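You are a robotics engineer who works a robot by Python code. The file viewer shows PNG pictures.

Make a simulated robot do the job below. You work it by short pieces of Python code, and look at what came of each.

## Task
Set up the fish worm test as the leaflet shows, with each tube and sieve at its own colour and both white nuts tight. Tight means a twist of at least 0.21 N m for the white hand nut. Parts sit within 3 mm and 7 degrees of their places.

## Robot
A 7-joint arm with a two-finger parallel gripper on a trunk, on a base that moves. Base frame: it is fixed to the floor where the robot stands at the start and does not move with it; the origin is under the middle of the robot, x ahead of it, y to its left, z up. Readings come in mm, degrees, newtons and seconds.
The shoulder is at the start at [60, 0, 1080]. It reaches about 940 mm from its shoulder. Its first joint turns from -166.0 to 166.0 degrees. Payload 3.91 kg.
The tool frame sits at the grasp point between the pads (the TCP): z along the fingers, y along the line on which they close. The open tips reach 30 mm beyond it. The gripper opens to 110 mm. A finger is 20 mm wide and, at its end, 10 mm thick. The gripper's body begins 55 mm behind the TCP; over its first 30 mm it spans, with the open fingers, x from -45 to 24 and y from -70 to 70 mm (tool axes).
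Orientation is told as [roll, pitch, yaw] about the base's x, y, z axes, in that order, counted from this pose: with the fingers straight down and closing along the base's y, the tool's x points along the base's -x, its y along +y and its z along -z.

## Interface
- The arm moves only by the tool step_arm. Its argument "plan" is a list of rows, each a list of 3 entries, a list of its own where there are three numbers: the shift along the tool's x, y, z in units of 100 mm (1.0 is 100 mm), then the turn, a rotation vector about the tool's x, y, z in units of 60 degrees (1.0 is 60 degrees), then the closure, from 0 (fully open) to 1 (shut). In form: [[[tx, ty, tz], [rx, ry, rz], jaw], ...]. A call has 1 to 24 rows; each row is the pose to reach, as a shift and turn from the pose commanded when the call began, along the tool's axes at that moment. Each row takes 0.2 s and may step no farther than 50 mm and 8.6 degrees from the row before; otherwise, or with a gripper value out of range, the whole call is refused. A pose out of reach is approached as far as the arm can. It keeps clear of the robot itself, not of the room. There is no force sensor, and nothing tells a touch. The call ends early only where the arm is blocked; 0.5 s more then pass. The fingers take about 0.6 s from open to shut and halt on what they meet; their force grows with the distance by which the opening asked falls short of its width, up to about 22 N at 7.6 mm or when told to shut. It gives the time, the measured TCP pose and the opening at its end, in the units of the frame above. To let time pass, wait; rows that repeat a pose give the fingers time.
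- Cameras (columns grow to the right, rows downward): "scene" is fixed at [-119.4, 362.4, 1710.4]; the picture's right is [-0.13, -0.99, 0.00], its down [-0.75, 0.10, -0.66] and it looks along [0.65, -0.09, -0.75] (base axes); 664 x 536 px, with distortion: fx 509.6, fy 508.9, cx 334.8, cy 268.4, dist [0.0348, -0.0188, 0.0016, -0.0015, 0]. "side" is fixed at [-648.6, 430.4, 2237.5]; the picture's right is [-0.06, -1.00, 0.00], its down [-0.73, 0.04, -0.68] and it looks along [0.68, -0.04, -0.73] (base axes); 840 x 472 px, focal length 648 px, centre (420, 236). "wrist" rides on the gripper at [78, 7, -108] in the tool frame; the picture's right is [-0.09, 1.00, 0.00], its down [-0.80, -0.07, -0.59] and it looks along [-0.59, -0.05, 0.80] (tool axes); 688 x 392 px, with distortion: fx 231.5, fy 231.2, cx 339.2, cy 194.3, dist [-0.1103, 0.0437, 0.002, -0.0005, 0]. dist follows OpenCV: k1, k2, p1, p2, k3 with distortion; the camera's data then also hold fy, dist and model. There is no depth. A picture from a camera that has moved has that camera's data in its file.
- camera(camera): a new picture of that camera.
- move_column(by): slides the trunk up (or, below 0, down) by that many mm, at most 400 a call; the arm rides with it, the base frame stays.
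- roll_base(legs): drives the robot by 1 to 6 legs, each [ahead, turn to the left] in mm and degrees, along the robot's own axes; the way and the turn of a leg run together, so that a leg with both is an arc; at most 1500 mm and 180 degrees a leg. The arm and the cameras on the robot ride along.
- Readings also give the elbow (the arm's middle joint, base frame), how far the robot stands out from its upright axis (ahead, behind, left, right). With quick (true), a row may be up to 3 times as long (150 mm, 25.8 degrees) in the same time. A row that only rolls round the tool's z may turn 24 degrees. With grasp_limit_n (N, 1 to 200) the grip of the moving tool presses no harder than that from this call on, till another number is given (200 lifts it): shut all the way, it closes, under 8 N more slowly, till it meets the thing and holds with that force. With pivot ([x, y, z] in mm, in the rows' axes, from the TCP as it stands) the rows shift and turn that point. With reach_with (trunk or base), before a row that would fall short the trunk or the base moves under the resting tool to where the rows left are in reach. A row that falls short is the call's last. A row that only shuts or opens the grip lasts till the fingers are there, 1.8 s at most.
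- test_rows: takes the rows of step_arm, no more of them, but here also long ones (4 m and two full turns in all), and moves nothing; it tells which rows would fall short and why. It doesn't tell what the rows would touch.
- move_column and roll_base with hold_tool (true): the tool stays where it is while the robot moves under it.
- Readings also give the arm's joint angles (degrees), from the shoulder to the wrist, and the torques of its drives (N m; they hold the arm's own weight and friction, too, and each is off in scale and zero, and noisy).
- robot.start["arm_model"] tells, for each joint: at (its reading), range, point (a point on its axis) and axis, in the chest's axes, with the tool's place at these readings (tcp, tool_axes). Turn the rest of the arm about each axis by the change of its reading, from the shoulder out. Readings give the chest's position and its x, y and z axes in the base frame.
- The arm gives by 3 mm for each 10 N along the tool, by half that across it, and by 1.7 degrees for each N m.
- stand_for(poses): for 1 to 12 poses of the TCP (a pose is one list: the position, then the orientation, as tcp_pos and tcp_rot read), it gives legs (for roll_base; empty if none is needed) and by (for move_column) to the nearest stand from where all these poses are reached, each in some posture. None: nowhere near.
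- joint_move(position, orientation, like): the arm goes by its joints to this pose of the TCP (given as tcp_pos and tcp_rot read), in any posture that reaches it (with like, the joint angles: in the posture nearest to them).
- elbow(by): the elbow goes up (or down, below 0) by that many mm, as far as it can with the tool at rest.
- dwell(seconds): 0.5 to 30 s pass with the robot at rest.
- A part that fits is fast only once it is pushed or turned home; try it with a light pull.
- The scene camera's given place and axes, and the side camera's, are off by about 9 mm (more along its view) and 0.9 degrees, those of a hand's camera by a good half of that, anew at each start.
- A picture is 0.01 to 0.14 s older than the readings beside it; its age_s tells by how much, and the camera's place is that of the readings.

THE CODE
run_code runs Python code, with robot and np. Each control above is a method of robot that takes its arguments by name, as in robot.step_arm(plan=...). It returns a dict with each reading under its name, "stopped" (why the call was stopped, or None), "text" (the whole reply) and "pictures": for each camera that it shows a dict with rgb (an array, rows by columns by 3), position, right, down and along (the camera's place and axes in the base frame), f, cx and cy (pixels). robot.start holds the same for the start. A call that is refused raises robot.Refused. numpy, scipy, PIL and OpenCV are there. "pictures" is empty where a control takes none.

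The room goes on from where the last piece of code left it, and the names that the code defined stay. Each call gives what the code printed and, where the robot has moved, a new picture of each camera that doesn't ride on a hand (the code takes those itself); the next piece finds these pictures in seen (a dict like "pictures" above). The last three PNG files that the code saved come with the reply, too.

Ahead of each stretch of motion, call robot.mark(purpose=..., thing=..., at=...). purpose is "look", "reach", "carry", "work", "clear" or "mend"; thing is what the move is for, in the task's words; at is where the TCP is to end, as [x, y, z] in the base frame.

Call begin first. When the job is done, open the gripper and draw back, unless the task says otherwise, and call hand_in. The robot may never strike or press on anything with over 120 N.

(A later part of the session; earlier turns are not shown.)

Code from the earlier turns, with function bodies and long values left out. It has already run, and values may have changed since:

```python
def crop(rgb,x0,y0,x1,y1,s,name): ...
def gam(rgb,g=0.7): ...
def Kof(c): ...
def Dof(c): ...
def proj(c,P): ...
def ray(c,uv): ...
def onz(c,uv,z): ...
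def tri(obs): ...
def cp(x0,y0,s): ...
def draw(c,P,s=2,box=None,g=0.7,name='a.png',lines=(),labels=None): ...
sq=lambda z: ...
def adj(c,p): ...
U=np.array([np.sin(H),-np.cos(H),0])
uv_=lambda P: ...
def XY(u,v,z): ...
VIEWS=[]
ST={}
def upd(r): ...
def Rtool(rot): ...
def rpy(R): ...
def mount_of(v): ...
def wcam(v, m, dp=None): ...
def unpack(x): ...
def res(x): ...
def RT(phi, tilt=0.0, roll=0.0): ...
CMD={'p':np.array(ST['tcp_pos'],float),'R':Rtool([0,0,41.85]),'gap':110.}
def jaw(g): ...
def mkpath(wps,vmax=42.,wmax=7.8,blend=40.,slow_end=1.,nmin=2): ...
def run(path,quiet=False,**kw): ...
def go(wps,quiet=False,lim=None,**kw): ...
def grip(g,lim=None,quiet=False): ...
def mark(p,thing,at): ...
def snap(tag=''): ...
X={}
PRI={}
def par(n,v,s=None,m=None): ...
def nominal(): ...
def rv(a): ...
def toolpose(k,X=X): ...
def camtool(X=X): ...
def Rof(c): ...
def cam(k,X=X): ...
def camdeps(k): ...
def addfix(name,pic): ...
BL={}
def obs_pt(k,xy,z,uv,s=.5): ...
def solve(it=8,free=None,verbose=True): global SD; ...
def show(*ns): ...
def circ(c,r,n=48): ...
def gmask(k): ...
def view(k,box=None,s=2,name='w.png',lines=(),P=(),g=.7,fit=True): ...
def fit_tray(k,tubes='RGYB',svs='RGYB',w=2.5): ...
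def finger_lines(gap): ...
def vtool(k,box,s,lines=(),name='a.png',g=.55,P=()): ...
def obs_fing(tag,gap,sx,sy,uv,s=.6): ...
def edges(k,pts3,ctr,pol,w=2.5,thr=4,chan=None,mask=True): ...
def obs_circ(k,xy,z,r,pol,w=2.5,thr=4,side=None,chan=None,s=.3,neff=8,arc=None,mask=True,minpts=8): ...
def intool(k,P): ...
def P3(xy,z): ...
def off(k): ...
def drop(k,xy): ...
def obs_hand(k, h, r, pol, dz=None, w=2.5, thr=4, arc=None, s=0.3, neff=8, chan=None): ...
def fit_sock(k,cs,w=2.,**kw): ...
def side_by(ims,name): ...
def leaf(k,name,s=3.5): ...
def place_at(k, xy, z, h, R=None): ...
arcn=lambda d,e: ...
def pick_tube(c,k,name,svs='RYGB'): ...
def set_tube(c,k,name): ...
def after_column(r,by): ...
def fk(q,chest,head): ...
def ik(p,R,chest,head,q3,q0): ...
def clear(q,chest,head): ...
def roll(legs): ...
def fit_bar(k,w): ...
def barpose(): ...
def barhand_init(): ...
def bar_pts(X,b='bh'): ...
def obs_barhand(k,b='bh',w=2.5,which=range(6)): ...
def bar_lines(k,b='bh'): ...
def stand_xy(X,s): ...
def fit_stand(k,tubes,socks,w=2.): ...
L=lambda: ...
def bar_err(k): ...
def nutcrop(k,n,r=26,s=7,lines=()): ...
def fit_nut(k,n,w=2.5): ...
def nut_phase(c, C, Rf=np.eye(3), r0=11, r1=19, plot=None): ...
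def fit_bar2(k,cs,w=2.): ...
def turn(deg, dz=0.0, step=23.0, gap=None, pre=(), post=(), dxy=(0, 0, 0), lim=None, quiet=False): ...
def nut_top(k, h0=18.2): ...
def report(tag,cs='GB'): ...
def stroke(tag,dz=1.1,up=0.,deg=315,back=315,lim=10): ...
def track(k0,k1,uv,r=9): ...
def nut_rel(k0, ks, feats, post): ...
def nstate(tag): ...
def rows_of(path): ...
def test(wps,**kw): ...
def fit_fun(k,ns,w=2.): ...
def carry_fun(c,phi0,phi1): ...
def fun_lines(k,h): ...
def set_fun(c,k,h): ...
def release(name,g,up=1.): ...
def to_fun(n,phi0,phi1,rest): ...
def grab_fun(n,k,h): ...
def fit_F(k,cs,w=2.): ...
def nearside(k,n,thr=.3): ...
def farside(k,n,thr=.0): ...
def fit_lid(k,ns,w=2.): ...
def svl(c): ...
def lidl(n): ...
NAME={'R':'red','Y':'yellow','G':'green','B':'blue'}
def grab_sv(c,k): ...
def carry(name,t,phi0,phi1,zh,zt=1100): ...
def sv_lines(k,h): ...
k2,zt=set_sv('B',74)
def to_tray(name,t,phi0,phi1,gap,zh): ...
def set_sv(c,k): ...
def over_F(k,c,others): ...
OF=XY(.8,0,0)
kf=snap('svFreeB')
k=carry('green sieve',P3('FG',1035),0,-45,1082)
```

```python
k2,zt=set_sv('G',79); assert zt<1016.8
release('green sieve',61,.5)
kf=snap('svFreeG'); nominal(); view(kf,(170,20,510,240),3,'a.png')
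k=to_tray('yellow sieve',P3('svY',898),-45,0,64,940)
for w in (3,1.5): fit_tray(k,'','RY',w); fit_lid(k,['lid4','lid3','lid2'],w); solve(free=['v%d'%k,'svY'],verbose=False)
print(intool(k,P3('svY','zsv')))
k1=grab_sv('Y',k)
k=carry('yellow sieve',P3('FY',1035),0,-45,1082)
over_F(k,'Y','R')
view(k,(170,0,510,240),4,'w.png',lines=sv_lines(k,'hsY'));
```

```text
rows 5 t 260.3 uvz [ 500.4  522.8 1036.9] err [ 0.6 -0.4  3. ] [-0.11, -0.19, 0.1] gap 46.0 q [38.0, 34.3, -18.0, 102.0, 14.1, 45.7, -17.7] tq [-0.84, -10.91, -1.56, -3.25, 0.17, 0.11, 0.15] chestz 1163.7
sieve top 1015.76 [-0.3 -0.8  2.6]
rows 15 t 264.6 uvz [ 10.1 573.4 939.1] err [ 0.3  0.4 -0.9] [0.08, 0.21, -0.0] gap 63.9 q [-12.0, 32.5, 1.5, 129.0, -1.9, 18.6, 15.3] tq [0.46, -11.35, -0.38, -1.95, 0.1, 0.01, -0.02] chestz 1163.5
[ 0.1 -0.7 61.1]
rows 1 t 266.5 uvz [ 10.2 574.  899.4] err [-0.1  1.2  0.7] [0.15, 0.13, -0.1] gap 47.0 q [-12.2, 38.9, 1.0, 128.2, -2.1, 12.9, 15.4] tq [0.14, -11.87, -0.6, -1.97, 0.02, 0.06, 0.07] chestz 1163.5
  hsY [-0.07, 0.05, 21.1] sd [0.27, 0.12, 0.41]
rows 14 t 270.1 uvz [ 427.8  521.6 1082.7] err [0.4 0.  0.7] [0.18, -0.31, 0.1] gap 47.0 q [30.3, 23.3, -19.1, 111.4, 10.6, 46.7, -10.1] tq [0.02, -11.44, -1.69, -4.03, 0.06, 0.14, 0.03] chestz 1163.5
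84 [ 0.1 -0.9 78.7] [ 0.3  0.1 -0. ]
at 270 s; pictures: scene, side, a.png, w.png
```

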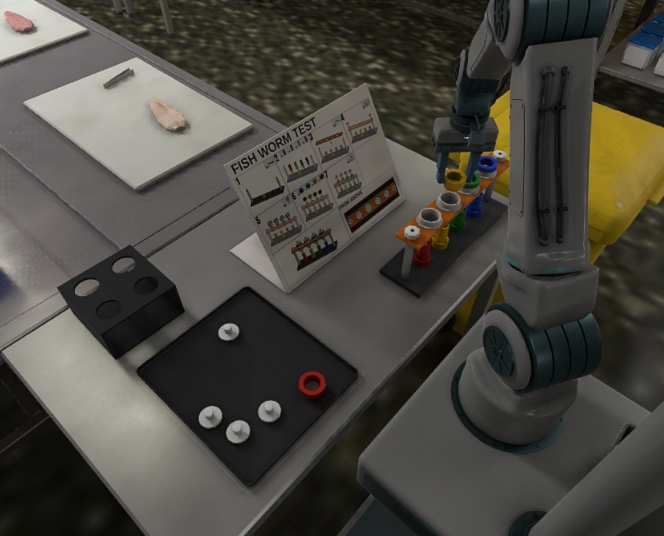

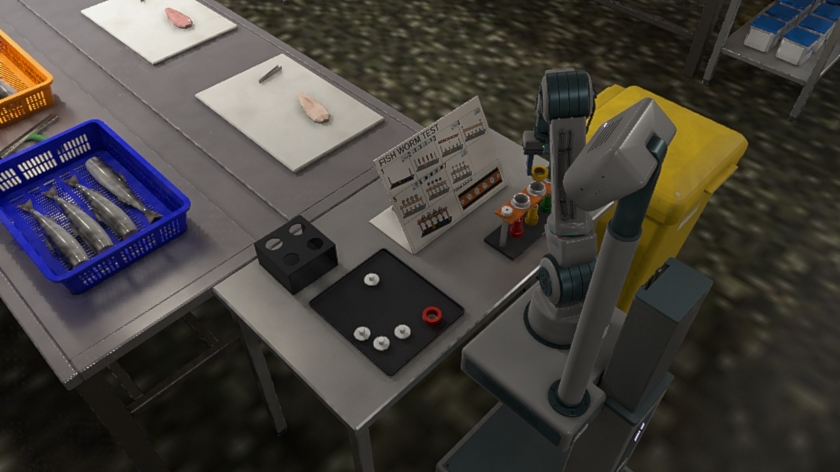

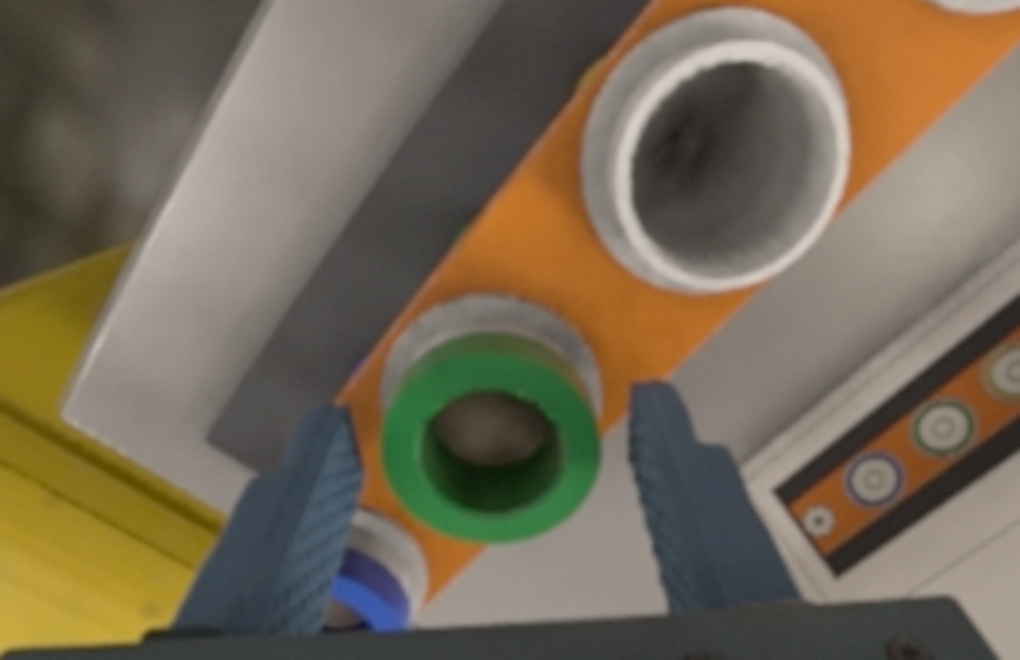

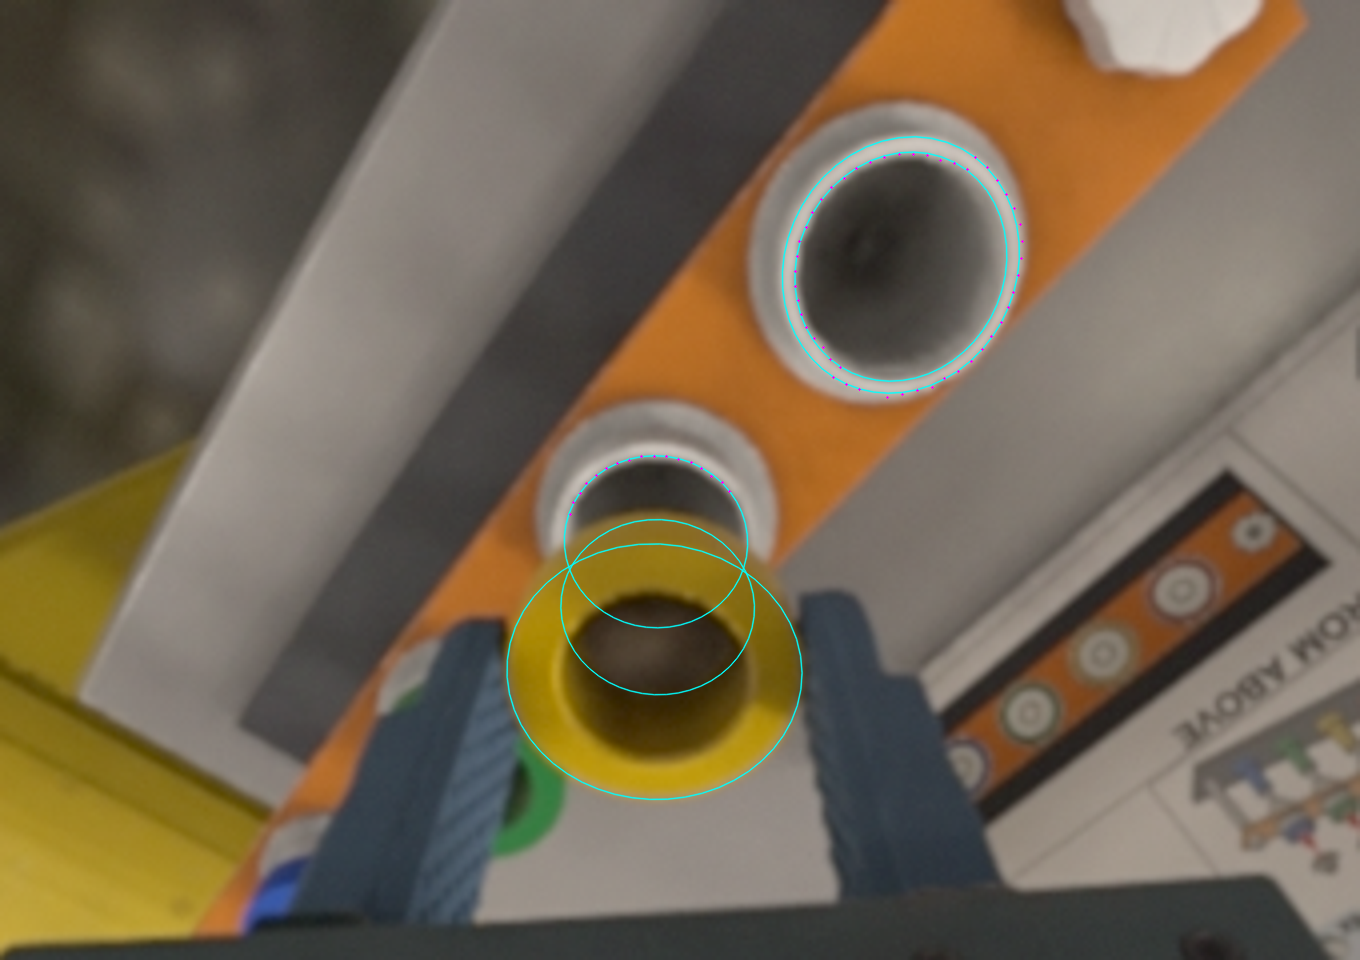

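```python
k2,zt=set_sv('Y',84); assert zt<1016.8
release('yellow sieve',61,.5)
kf=snap('svFreeY'); nominal(); view(kf,(170,20,510,240),3,'a.png')
t=P3('svR',0); p0=CMD['p'].copy(); mark('reach','red sieve',P3('svR',898))
wps=[(np.r_[p0[:2],1095],None),(XY(190,545,1090),RT(-22)),(t+[0,0,1025]-OF,RT(0),64)]
test(wps); go(wps,blend=40,vmax=46)
r=upd(robot.move_column(by=-85)); after_column(r,-85); print(r['joint angles'])
k=snap('aboveSvR'); nominal()
for w in (3,1.5): fit_tray(k,'','R',w); fit_lid(k,['lid4','lid3','lid2'],w); solve(free=['v%d'%k,'svR'],verbose=False)
print(intool(k,P3('svR','zsv')))
view(k,None,2,'b.png')
k1=grab_sv('R',k)
k=carry('red sieve',P3('FR',1035),0,-15,1082)
for c in 'RYGB': par('S'+c+'t',X['F'+c])
par('zS',1015.3)
def fit_S(k,cs,w=2.):
    for c in cs:
        n='S'+c+'t'; ch={'R':[1,-1,0],'Y':[0,1,-1],'G':[-1,1,0],'B':[-1,0,1]}[c]
        obs_circ(k,n,'zS','rsvi',1,w,side='near',chan={'R':[1,-1,0],'Y':[.5,.5,-1],'G':[-1,1,0],'B':[-1,0,1]}[c]); obs_circ(k,n,'zS','rsvo',-1,w,side='far',chan=ch)
for w in (3,1.5):
    fit_S(k,'YGB',w); obs_circ(k,'nutL','znL','rnh',1,w,neff=4); obs_circ(k,'FR','zF','rfi',1,w,arc=lambda d,e:d@toolpose(k)[1][:,0]>.45,minpts=6); solve(verbose=False)
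show('SYt','SGt','SBt','zS'); print(k,intool(k,P3('FR','zF')),off(k))
view(k,(60,20,500,240),3.3,'w.png',lines=sv_lines(k,'hsR'));
```

```text
rows 5 t 271.4 uvz [ 427.9  522.1 1036.5] err [-0.   1.1  1.1] [0.18, -0.31, 0.1] gap 47.0 q [31.8, 27.9, -17.5, 113.5, 12.9, 40.3, -12.1] tq [0.44, -11.72, -1.55, -3.72, 0.08, 0.08, 0.0] chestz 1163.5
sieve top 1015.05 [1.1 0.8 0.8]
rows 13 t 276.0 uvz [ -33.8  485.6 1026. ] err [-0.8  0.7  1. ] [-0.15, -0.13, 0.0] gap 64.4 q [-18.8, 13.1, 6.6, 140.3, -3.6, 26.9, 28.7] tq [0.35, -7.65, -0.6, -2.71, 0.07, 0.03, -0.01] chestz 1163.5
err [-0.4 -0.7  1. ] [171.5, 19.3, 1079.6] [-525.0, 85.0] None
[-18.4, 13.0, 7.2, 140.2, -3.8, 27.0, 29.1]
[-0.5 -1.1 63.3]
rows 1 t 279.6 uvz [-32.7 485.3 897.7] err [-0.8 -0.2  1.2] [-0.15, -0.13, 0.0] gap 46.9 q [-20.1, 20.4, 5.3, 141.4, -6.3, 18.5, 31.3] tq [0.22, -8.42, -0.48, -2.21, 0.07, 0.06, 0.0] chestz 1079.6
  hsR [-1.28, 0.06, 19.46] sd [0.28, 0.12, 0.42]
rows 13 t 282.8 uvz [ 356.6  521.1 1082.1] err [ 0.5 -0.1  0.1] [0.0, 0.0, 0.1] gap 46.9 q [16.9, 9.6, -24.5, 114.7, 4.8, 56.6, -28.6] tq [-0.27, -8.49, -1.15, -4.49, -0.02, 0.06, 0.07] chestz 1079.6
  SYt [672.28, 28.58] uv [425.88, 520.96] sd [0.73, 0.42]
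  SGt [721.11, -24.52] uv [498.02, 522.09] sd [1.02, 0.54]
  SBt [769.47, -77.95] uv [570.07, 522.66] sd [1.23, 0.85]
  zS [1017.41] sd [1.26]
89 [-2.2 -0.5 79. ] [-1.5 -1.   0.5]
at 283 s; pictures: scene, side, a.png, b.png, w.png
```

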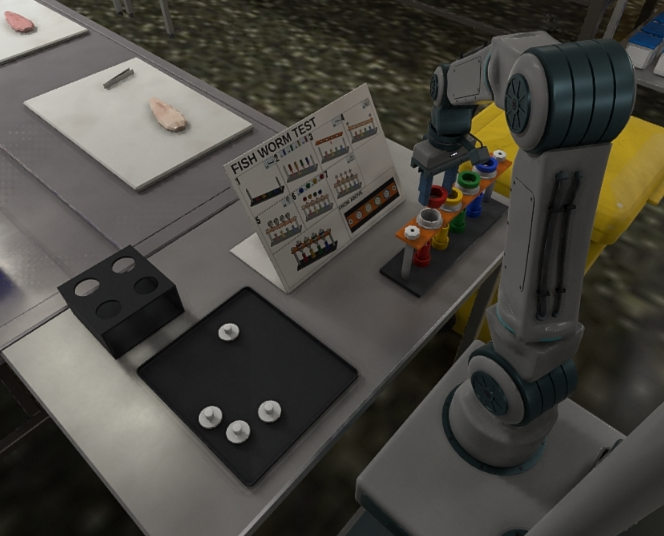

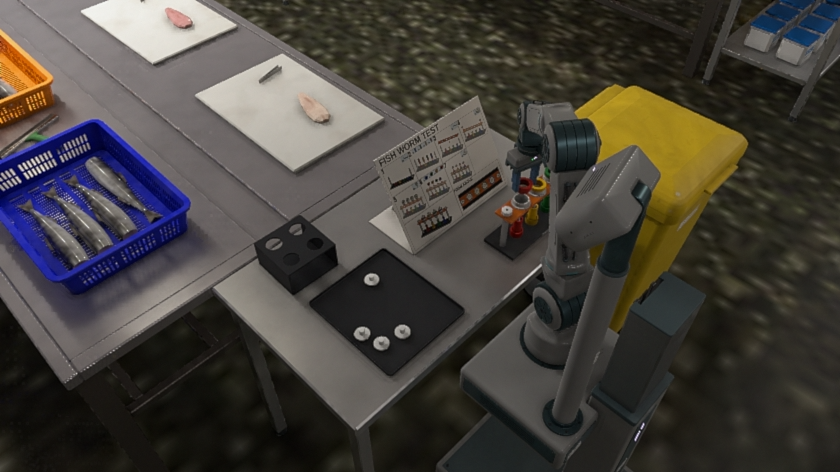

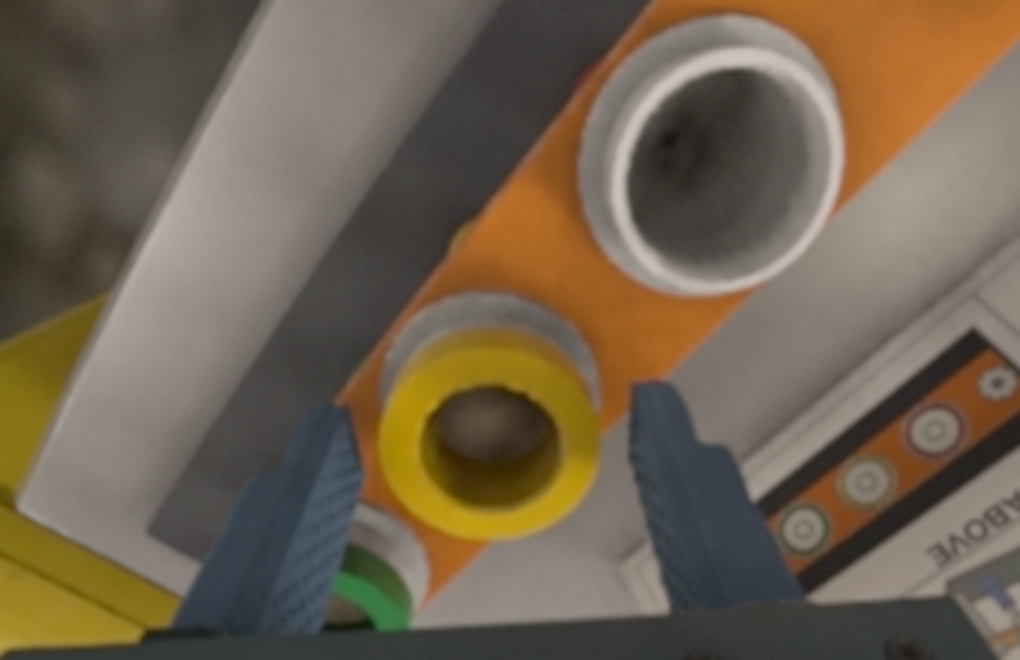

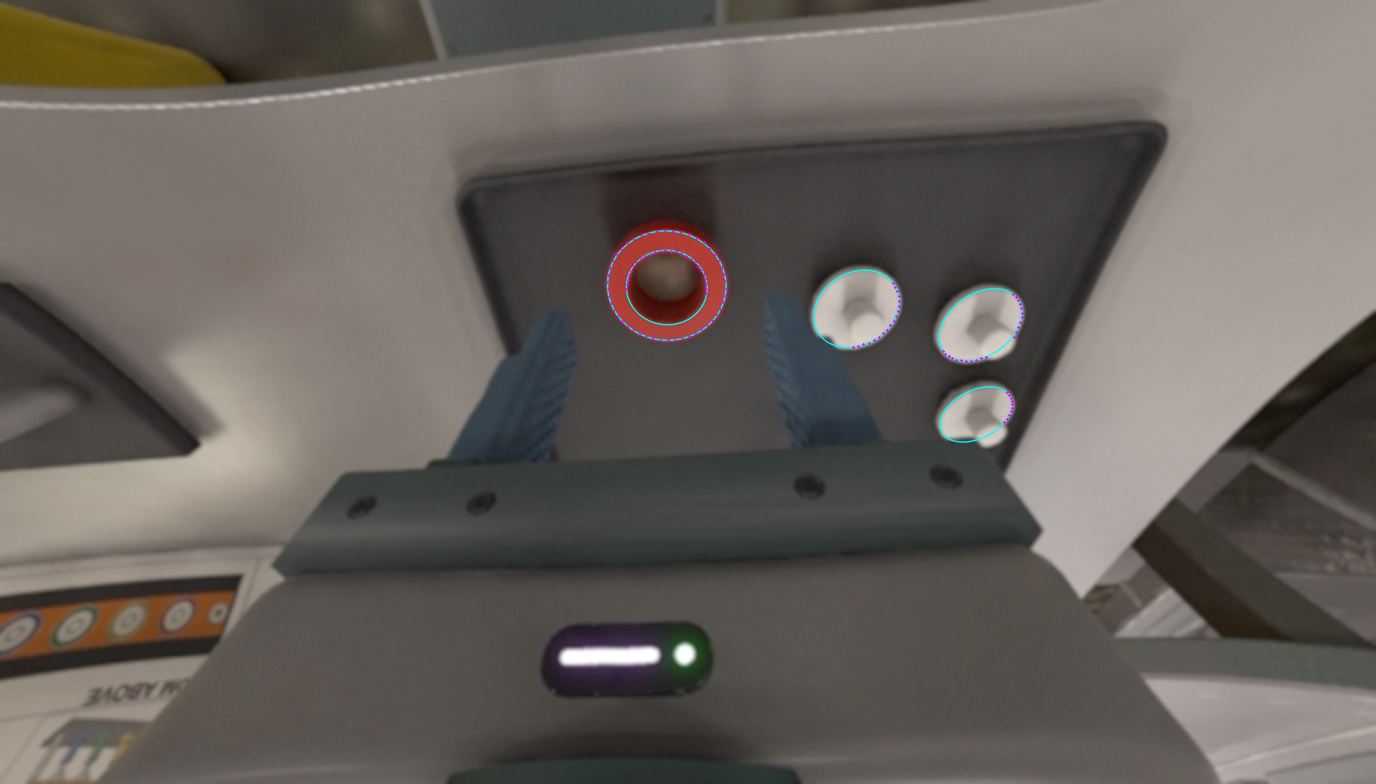

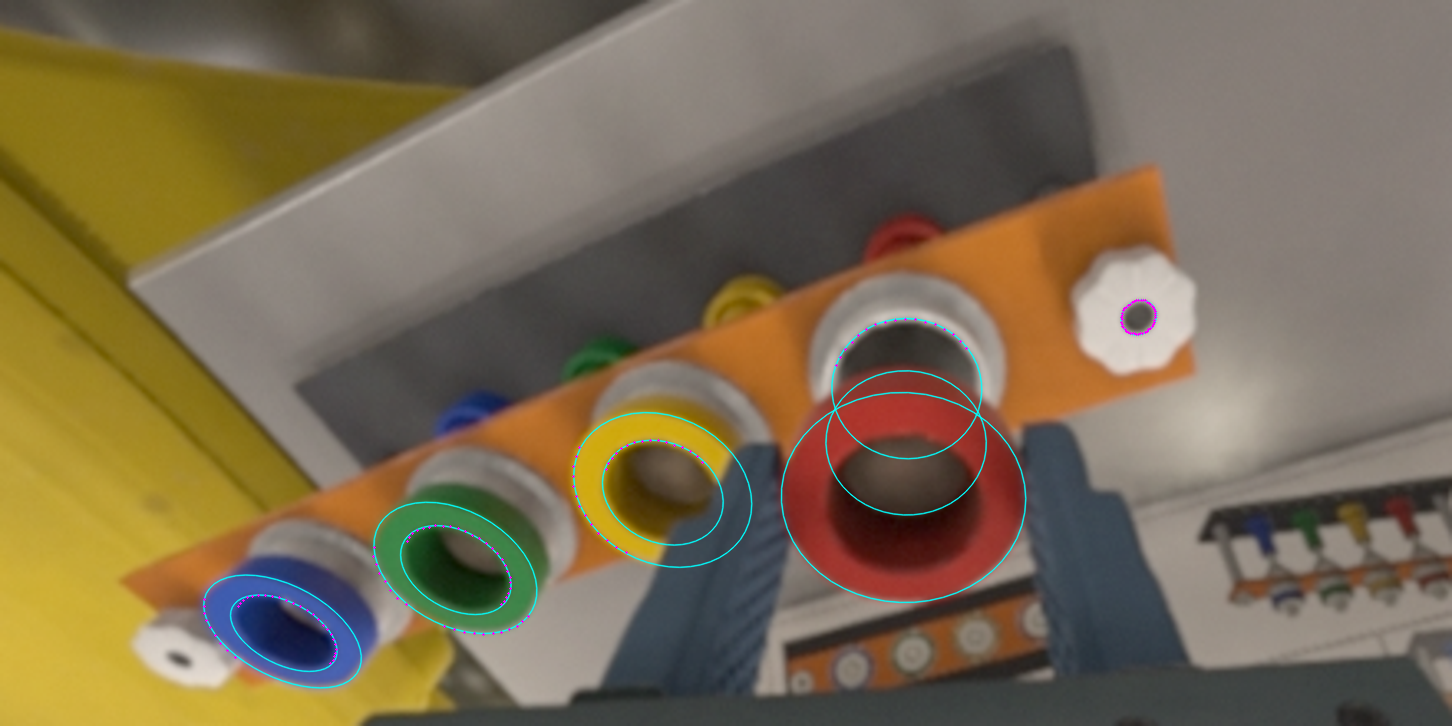

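```python
k2,zt=set_sv('R',89); assert zt<1016.8
release('red sieve',60,.5)
kf=snap('svFreeR'); nominal()
fr={v['tag']:i for i,v in enumerate(VIEWS)}
X['zS'][0]=1015.3
for c in 'RYGB': X['S'+c+'t']=X['F'+c].copy()
for w in (3,1.5):
    fit_S(89,'YGB',w); fit_S(kf,'RYGB',w); obs_circ(kf,'nutL','znL','rnh',1,w,neff=4)
    for c,o in (('B','G'),('G','Y'),('Y','R')): fit_S(fr['svFree'+c],c,w); fit_F(fr['svFree'+c],o,w)
    solve()
show('SRt','SYt','SGt','SBt','zS','FR','FY','FG','FB','zF')
view(kf,(30,60,500,300),3,'w.png');
```

```text
rows 5 t 284.0 uvz [ 355.3  520.1 1034.5] err [-1.6 -1.8  1.1] [0.0, 0.0, 0.1] gap 46.9 q [18.0, 13.9, -23.8, 118.3, 7.4, 49.2, -30.8] tq [-0.03, -9.05, -1.64, -4.19, 0.07, 0.0, -0.01] chestz 1079.6
sieve top 1015.15 [-2.1 -0.   1.1]
cost 945.4 step 0.01 mount [-1.32, 3.2, -0.47, 0.09, -0.0, -0.34] [0.15, 0.09, 0.58, 0.02, 0.04, 0.03]
cost 939.6 step 0.008 mount [-1.32, 3.2, -0.47, 0.09, -0.0, -0.34] [0.15, 0.09, 0.58, 0.02, 0.04, 0.03]
  SRt [627.11, 81.45] uv [356.36, 522.41] sd [0.26, 0.27]
  SYt [673.71, 27.84] uv [427.39, 521.54] sd [0.27, 0.19]
  SGt [723.04, -25.43] uv [499.98, 522.93] sd [0.3, 0.21]
  SBt [771.98, -79.56] uv [572.95, 523.46] sd [0.34, 0.25]
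  zS [1015.78] sd [0.69]
  FR [626.88, 80.31] uv [357.06, 521.48] sd [0.18, 0.19]
  FY [674.36, 27.29] uv [428.23, 521.66] sd [0.21, 0.17]
  FG [722.95, -26.15] uv [500.45, 522.39] sd [0.25, 0.19]
  FB [772.82, -79.99] uv [573.83, 523.81] sd [0.33, 0.27]
  zF [1003.64] sd [0.66]
at 285 s; pictures: scene, side, w.png
```

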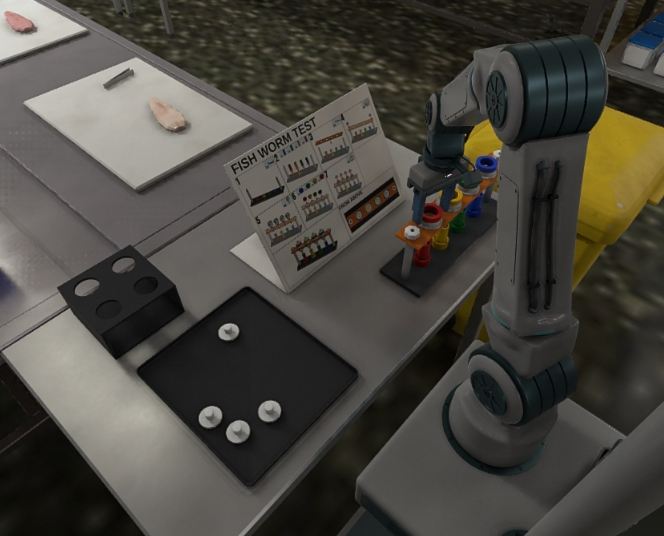

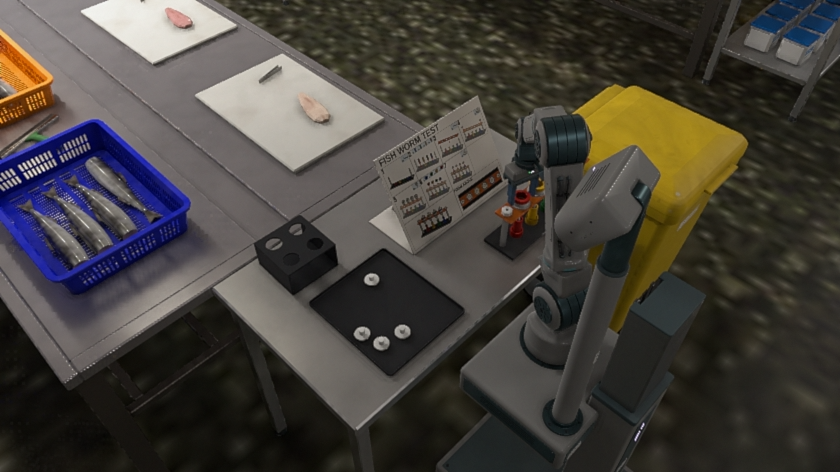

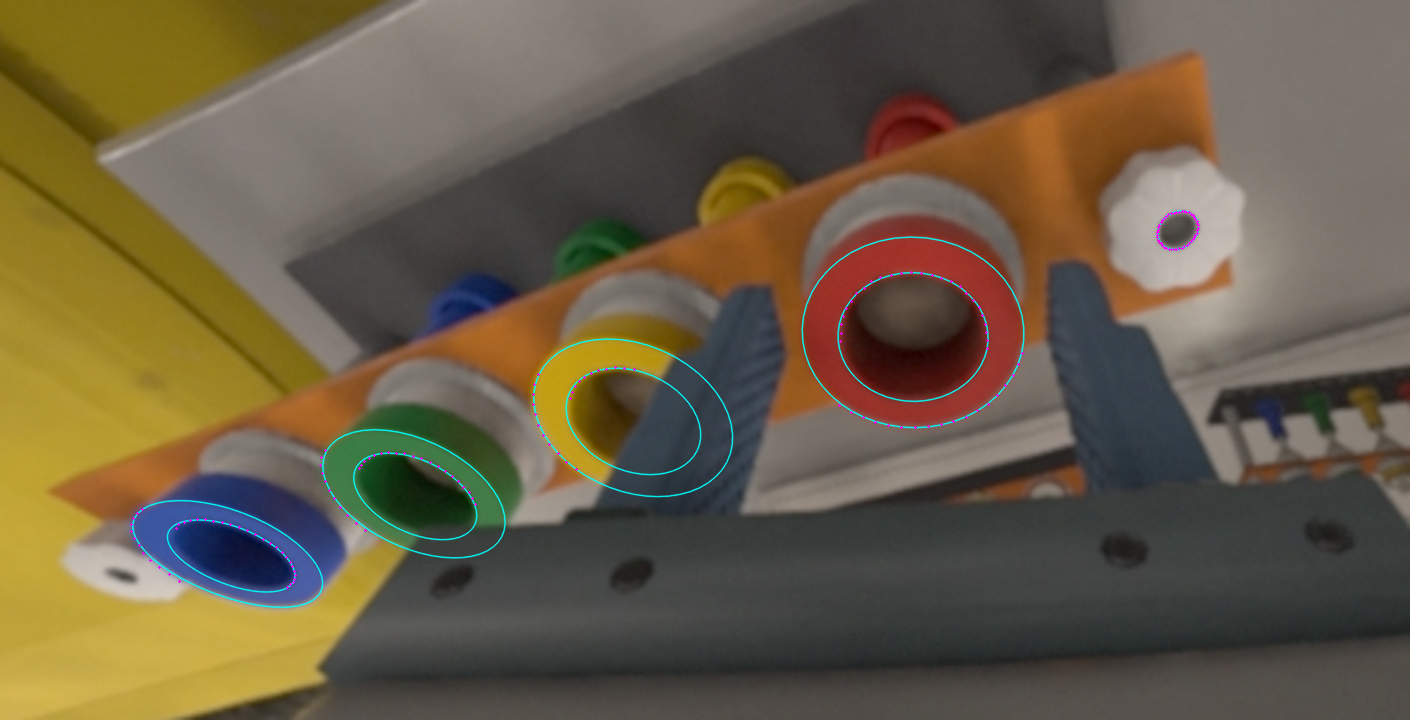

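```python
def to_tray(name,t,phi0,phi1,gap,zh):
    p0=CMD['p'].copy(); mark('reach',name,t); t=np.r_[t[:2],0]; vm=max(590,(uv_(t)[1]+522)/2)
    wps=[(np.r_[p0[:2],1100],None),(XY(170,vm,1085),RT((phi0+phi1)/2),gap),(t+[0,0,985]-OF,RT(phi1),gap),(t+[0,0,zh]-OF,None)]
    test(wps); go(wps,blend=40,vmax=46)
    k=snap('above '+name); nominal(); return k
def carry(name,t,phi0,phi1,zh,zt=1105):
    p0=CMD['p'].copy(); mark('carry',name,t); t=np.r_[t[:2],0]; vm=max(590,(uv_(p0)[1]+522)/2)
    wps=[(np.r_[p0[:2],975],None),(XY(180,vm,zt),RT((phi0+phi1)/2)),(t+[0,0,zt]-OF,RT(phi1)),(t+[0,0,zh]-OF,None)]
    test(wps); go(wps,blend=45,vmax=44)
    k=snap('over '+name); nominal(); return k
par('dzl',3.,.3)
def lid_lines(k,h):
    p,R=toolpose(k); return [circ(X[h]+[0,0,z],r)@R.T+p for z,r in((0,19.8),(-15,7),(10.7,15))]
def grab_lid(n,k):
    e=intool(k,P3(n,'zld')); assert np.hypot(*e[:2])<5; h='h'+n
    tg=CMD['p']+toolpose(k)[1]@(e-[0,0,32.3])
    mark('reach','lid',tg)
    go([(tg,None,28)],vmax=24,quiet=True); grip(8)
    k=snap('grip'+n); nominal(); par(h,[0,0,32.5],[50,.2,50]); BL[h+'z']=([h,'zld','v%d'%k],lambda X,k=k:(toolpose(k,X)[0][2]-X[h][2]-X['zld'])/.2)
    for w in (3,1.5):
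        obs_hand(k,h,'rld',-1,w=w,arc=lambda d:d[:,0]<-.9); obs_hand(k,h,'rld',-1,dz='dzl',w=w,arc=lambda d:d[:,0]>.7); solve(free=[h,'v%d'%k],verbose=False)
    show(h); assert 11<ST['finger_gap']<17
    return k
def over_S(k,c,others):
    for w in (3,1.5):
        fit_S(k,others,w); obs_circ(k,'S'+c+'t','zS','rsvi',1,w,arc=lambda d,e:d@toolpose(k)[1][:,0]>.35,minpts=6,chan={'R':[1,-1,0],'Y':[.5,.5,-1],'G':[-1,1,0],'B':[-1,0,1]}[c])
        solve(free=['v%d'%k]+['S'+x+'t' for x in others+c],verbose=False)
    print(k,intool(k,P3('S'+c+'t','zS')),off(k))
OF=XY(.2,0,0)
k=to_tray('lid',P3('lid1',895),-15,0,32,940)
for w in (3,1.5): fit_lid(k,['lid1'],w); solve(free=['v%d'%k,'lid1'],verbose=False)
print(intool(k,P3('lid1','zld')))
a=view(k,(280,90,400,200),6,None,lines=lidl('lid1'))
k1=grab_lid('lid1',k)
side_by([a,view(k1,(280,90,400,200),6,None,lines=lid_lines(k1,'hlid1'))],'a.png')
k=carry('lid',P3('SBt',1051),0,-45,1095)
over_S(k,'B','RYG')
view(k,(170,0,510,240),4,'w.png',lines=lid_lines(k,'hlid1'));
```

```text
rows 13 t 287.9 uvz [-56.8 692.  940.4] err [-0.4 -0.9  0.4] [0.0, 0.0, -0.1] gap 31.9 q [-20.6, 34.5, -4.2, 101.9, 3.5, 43.7, 15.0] tq [0.22, -13.46, -0.96, -4.16, 0.11, -0.03, 0.03] chestz 1081.0
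[-1.3 -0.6 77.5]
rows 1 t 289.5 uvz [-55.6 693.4 896.7] err [ 0.2 -0.8  1.9] [0.07, 0.07, -0.1] gap 14.3 q [-20.0, 39.1, -3.7, 102.5, 3.9, 38.5, 14.5] tq [0.25, -13.62, -0.77, -3.81, 0.08, 0.11, -0.01] chestz 1081.0
  hlid1 [-0.47, -0.02, 33.27] sd [0.27, 0.17, 0.48]
rows 19 t 293.9 uvz [ 573.1  523.3 1095.4] err [ 0.4 -0.1  0.4] [0.0, 0.0, -0.1] gap 14.3 q [37.6, 34.0, -29.0, 78.5, 16.6, 71.7, -22.3] tq [-0.32, -13.86, -3.01, -4.82, -0.02, 0.04, 0.12] chestz 1081.0
94 [-0.6  0.4 80.4] [-0.5 -0.5  1.2]
at 294 s; pictures: scene, side, a.png, w.png
```

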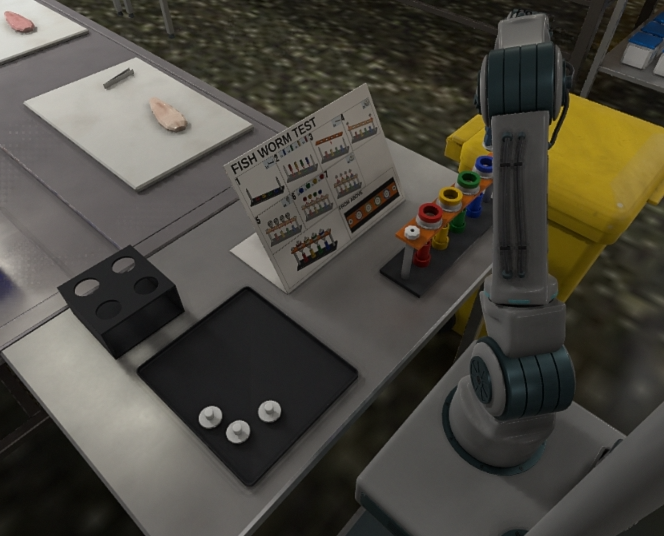

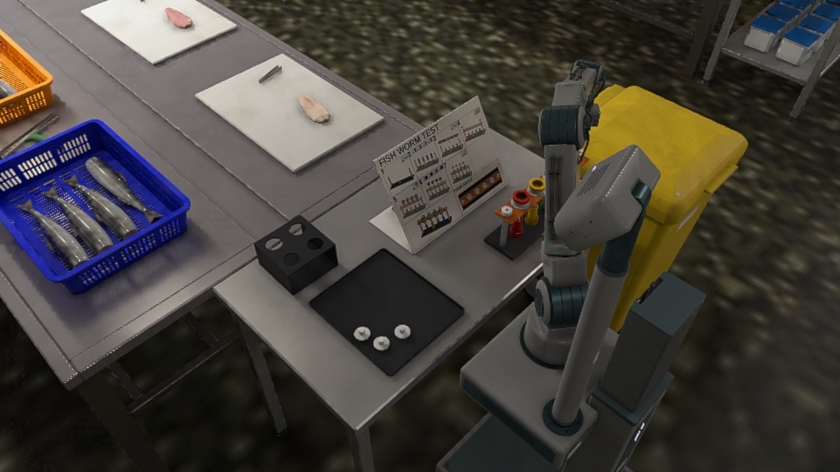

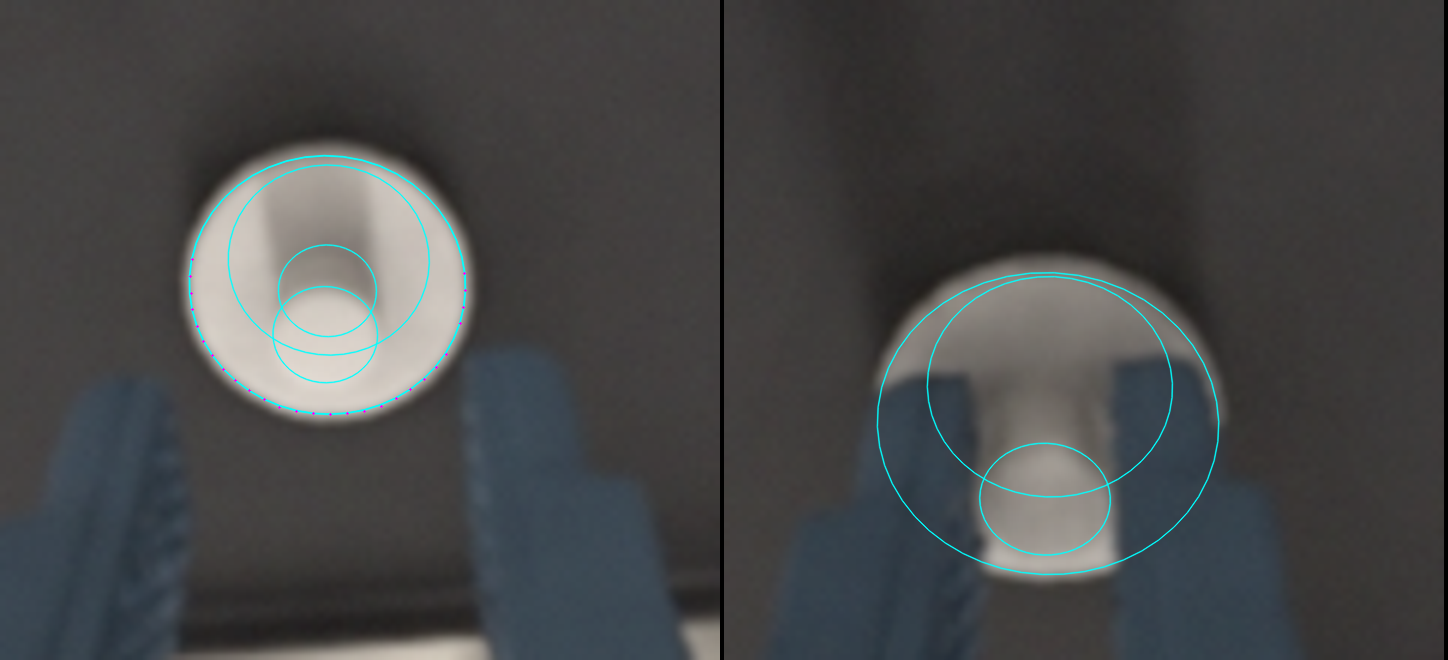

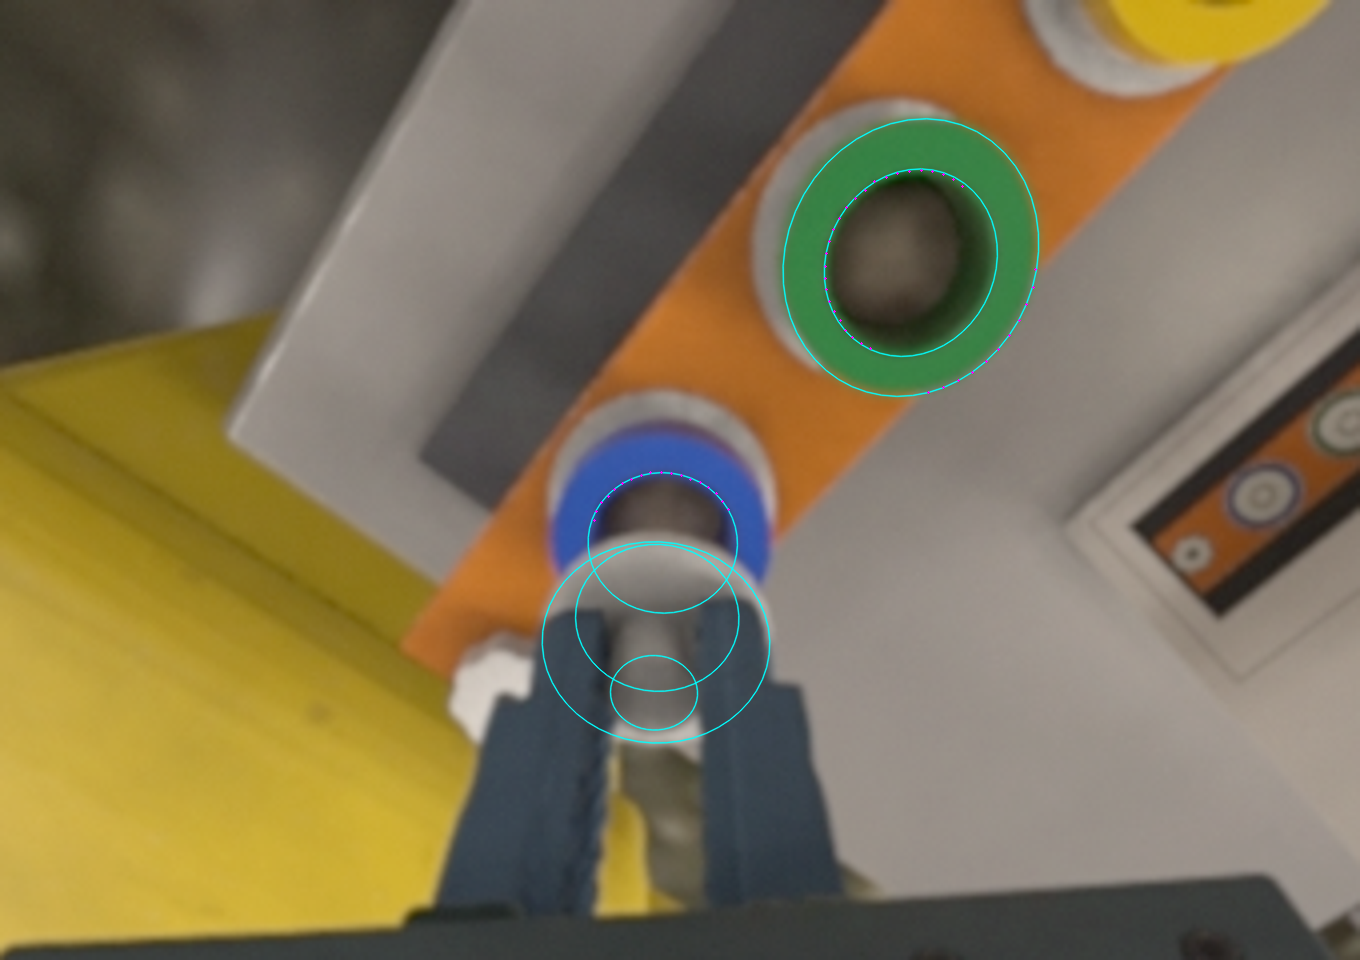

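```python
print(CMD, ST.get('tcp_pos'), ST.get('tcp_rot'))
print(X['hlid1'], X['zS'])
print(intool(94,P3('SBt','zS')) if 'SBt' in X else [k for k in X if k.startswith('S')])
```

```text
{'p': array([ 771.9,  -79.4, 1095. ]), 'R': array([[-1. ,  0.1,  0. ],
       [ 0.1,  1. ,  0. ],
       [ 0. ,  0. , -1. ]]), 'gap': np.float64(8.0)} [772.0, -79.8, 1095.4] [0.0, 0.0, -3.4]
[-0.5 -0.  33.3] [1015.8]
[-0.6  0.4 80.4]
at 294 s; pictures: none, as the robot has not moved
```

```python
def set_lid(c,k,h,bias=0.):
    e=intool(k,P3('S'+c+'t','zS')+bias*np.r_[U[:2],0]); assert np.hypot(*e[:2])<4
    tg=CMD['p']+toolpose(k)[1]@(e-X[h]-[0,0,3+.3])
    mark('carry','lid',tg)
    go([(tg+[0,0,18],None),(tg,None)],vmax=14,slow_end=1.6,blend=4)
    k2=snap('lidIn'+c); nominal(); zt=toolpose(k2)[0][2]-X[h][2]; print('lid top',round(zt,2),off(k2),tg)
    return k2,zt
k2,zt=set_lid('B',94,'hlid1')
view(k2,(200,60,520,340),3,'w.png',lines=lid_lines(k2,'hlid1'));
```

```text
rows 5 t 295.2 uvz [ 572.   523.  1052.7] err [-0.6 -0.8  1.5] [0.09, -0.11, 0.1] gap 14.3 q [36.9, 36.3, -29.6, 82.5, 18.7, 66.1, -24.0] tq [-0.04, -13.91, -2.85, -4.77, 0.02, 0.02, 0.0] chestz 1080.8
lid top 1019.62 [-0.8 -0.3  1.7] [ 772.   -79.  1051.2]
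at 295 s; pictures: scene, side, w.png
```

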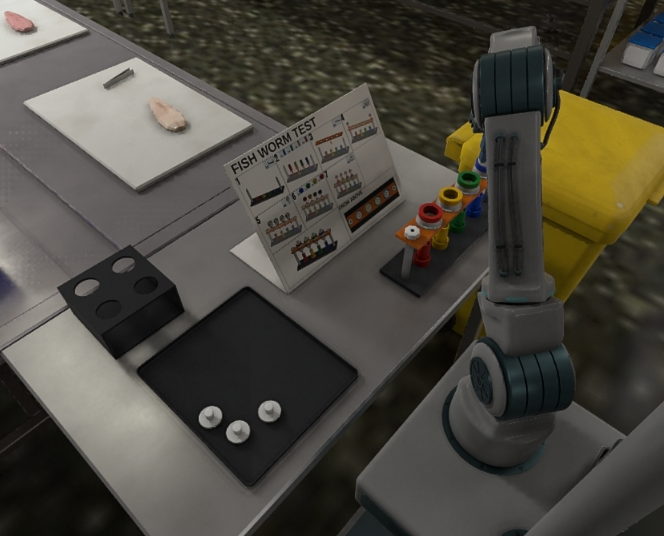

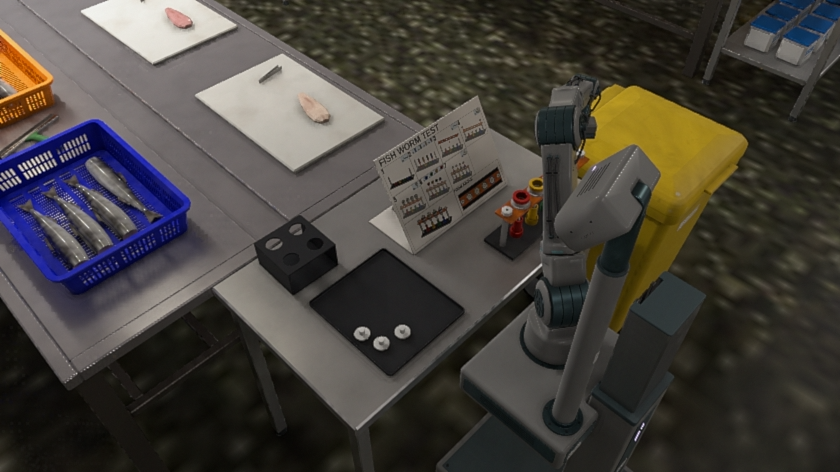

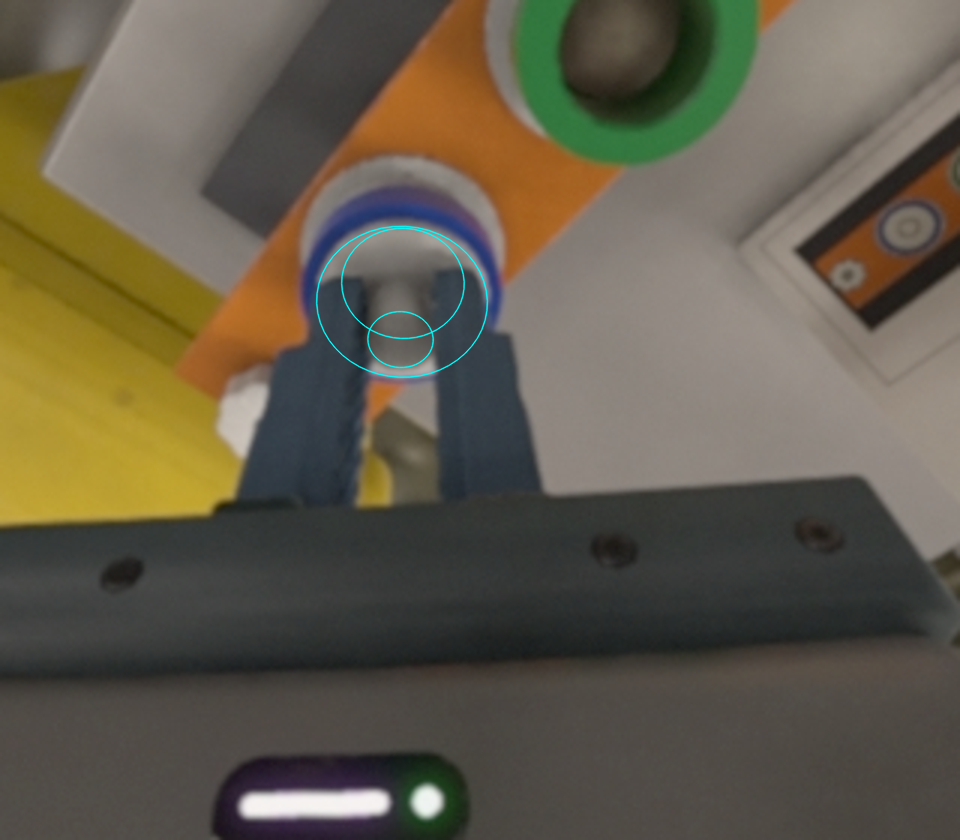

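```python
release('lid',30,.5)
kr=snap('lidRelB'); nominal()
view(kr,(200,60,520,340),2,'w0.png',lines=[circ(P3('SBt',1018.8),19.8),circ(P3('SBt',1033.8),7)])
n='lid4'
k=to_tray('lid',P3(n,895),-45,0,32,940)
for w in (3,1.5): fit_lid(k,[n],w); solve(free=['v%d'%k,n],verbose=False)
print(k,intool(k,P3(n,'zld')),off(k))
view(k,(200,60,520,340),2,'w.png');
```

```text
rows 20 t 300.4 uvz [-193.7  577.1  941.5] err [-0.2 -0.5  1.5] [-0.29, -0.12, 0.0] gap 31.5 q [-36.6, 30.1, 1.6, 109.7, -1.4, 40.5, 39.2] tq [0.55, -12.73, -0.42, -3.58, 0.12, 0.03, -0.03] chestz 1078.1
97 [-0.1 -0.7 79.1] [-0.6  0.6  1.8]
at 300 s; pictures: scene, side, w0.png, w.png
```

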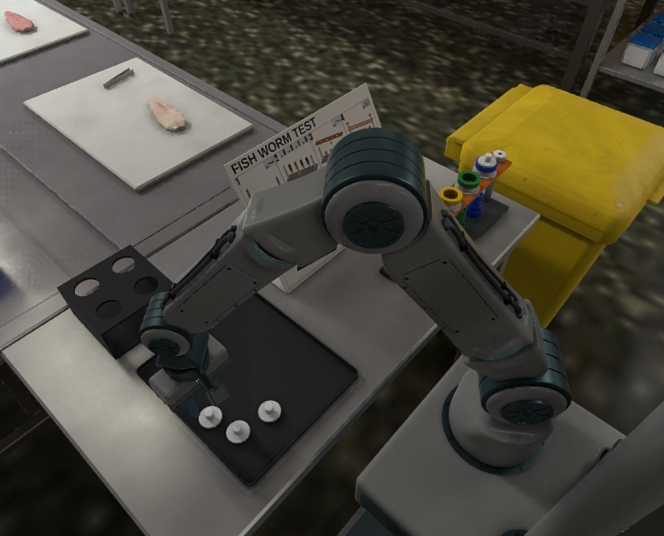

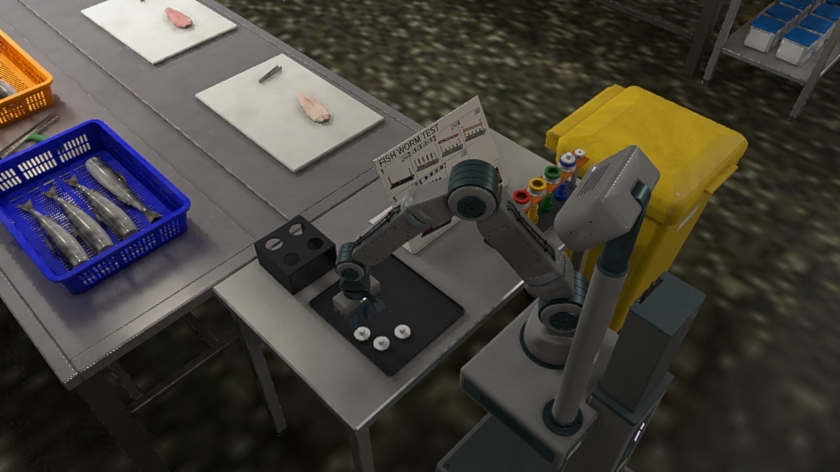

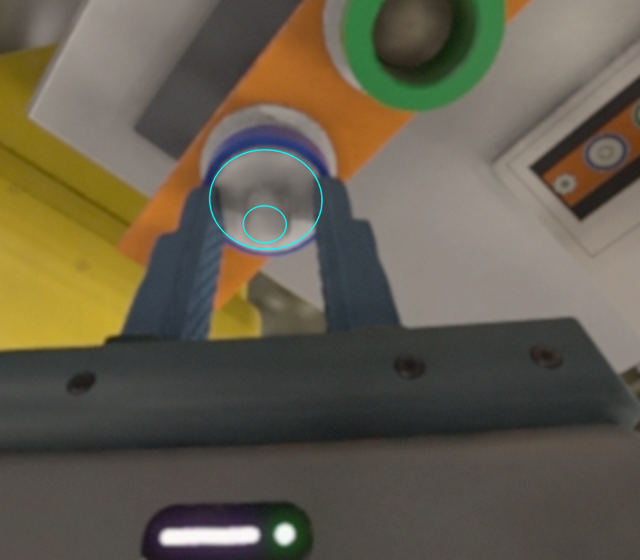

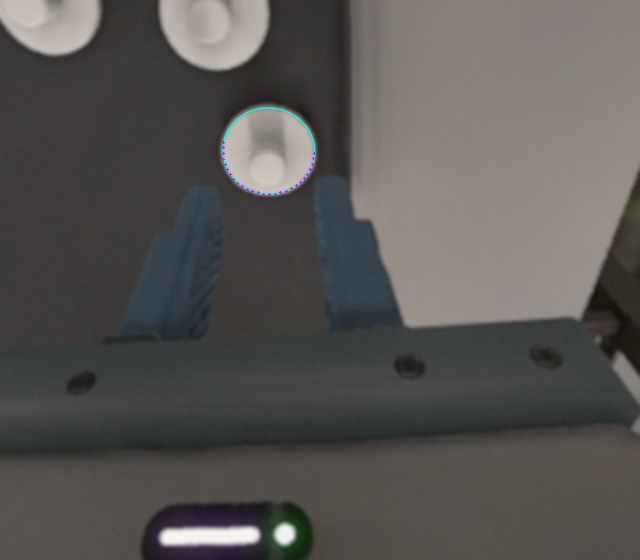

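```python
k1=grab_lid('lid4',k)
view(k1,(200,60,520,340),2,'w0.png',lines=lid_lines(k1,'hlid4'))
k=carry('lid',P3('SGt',1051),0,-45,1095)
over_S(k,'G','RY')
view(k,(200,20,520,300),3,'w.png',lines=lid_lines(k,'hlid4'));
```

```text
rows 1 t 301.9 uvz [-191.3  576.8  895.7] err [ 1.3 -0.8  2.5] [-0.15, -0.13, -0.0] gap 14.5 q [-36.6, 35.0, 1.4, 110.9, -1.6, 34.2, 39.3] tq [-0.18, -12.42, -0.87, -3.76, 0.03, 0.08, 0.11] chestz 1078.1
  hlid4 [-1.33, -0.03, 33.11] sd [0.27, 0.17, 0.48]
rows 19 t 306.3 uvz [ 498.9  521.5 1096.2] err [-0.9 -1.4  1.2] [0.1, -0.01, -0.0] gap 14.5 q [28.6, 24.9, -30.9, 92.9, 13.8, 66.0, -17.5] tq [-0.05, -11.82, -2.57, -4.83, -0.04, 0.06, 0.1] chestz 1078.1
99 [-1.4  0.6 81.1] [-1.5 -0.8  1.9]
at 306 s; pictures: scene, side, w0.png, w.png
```

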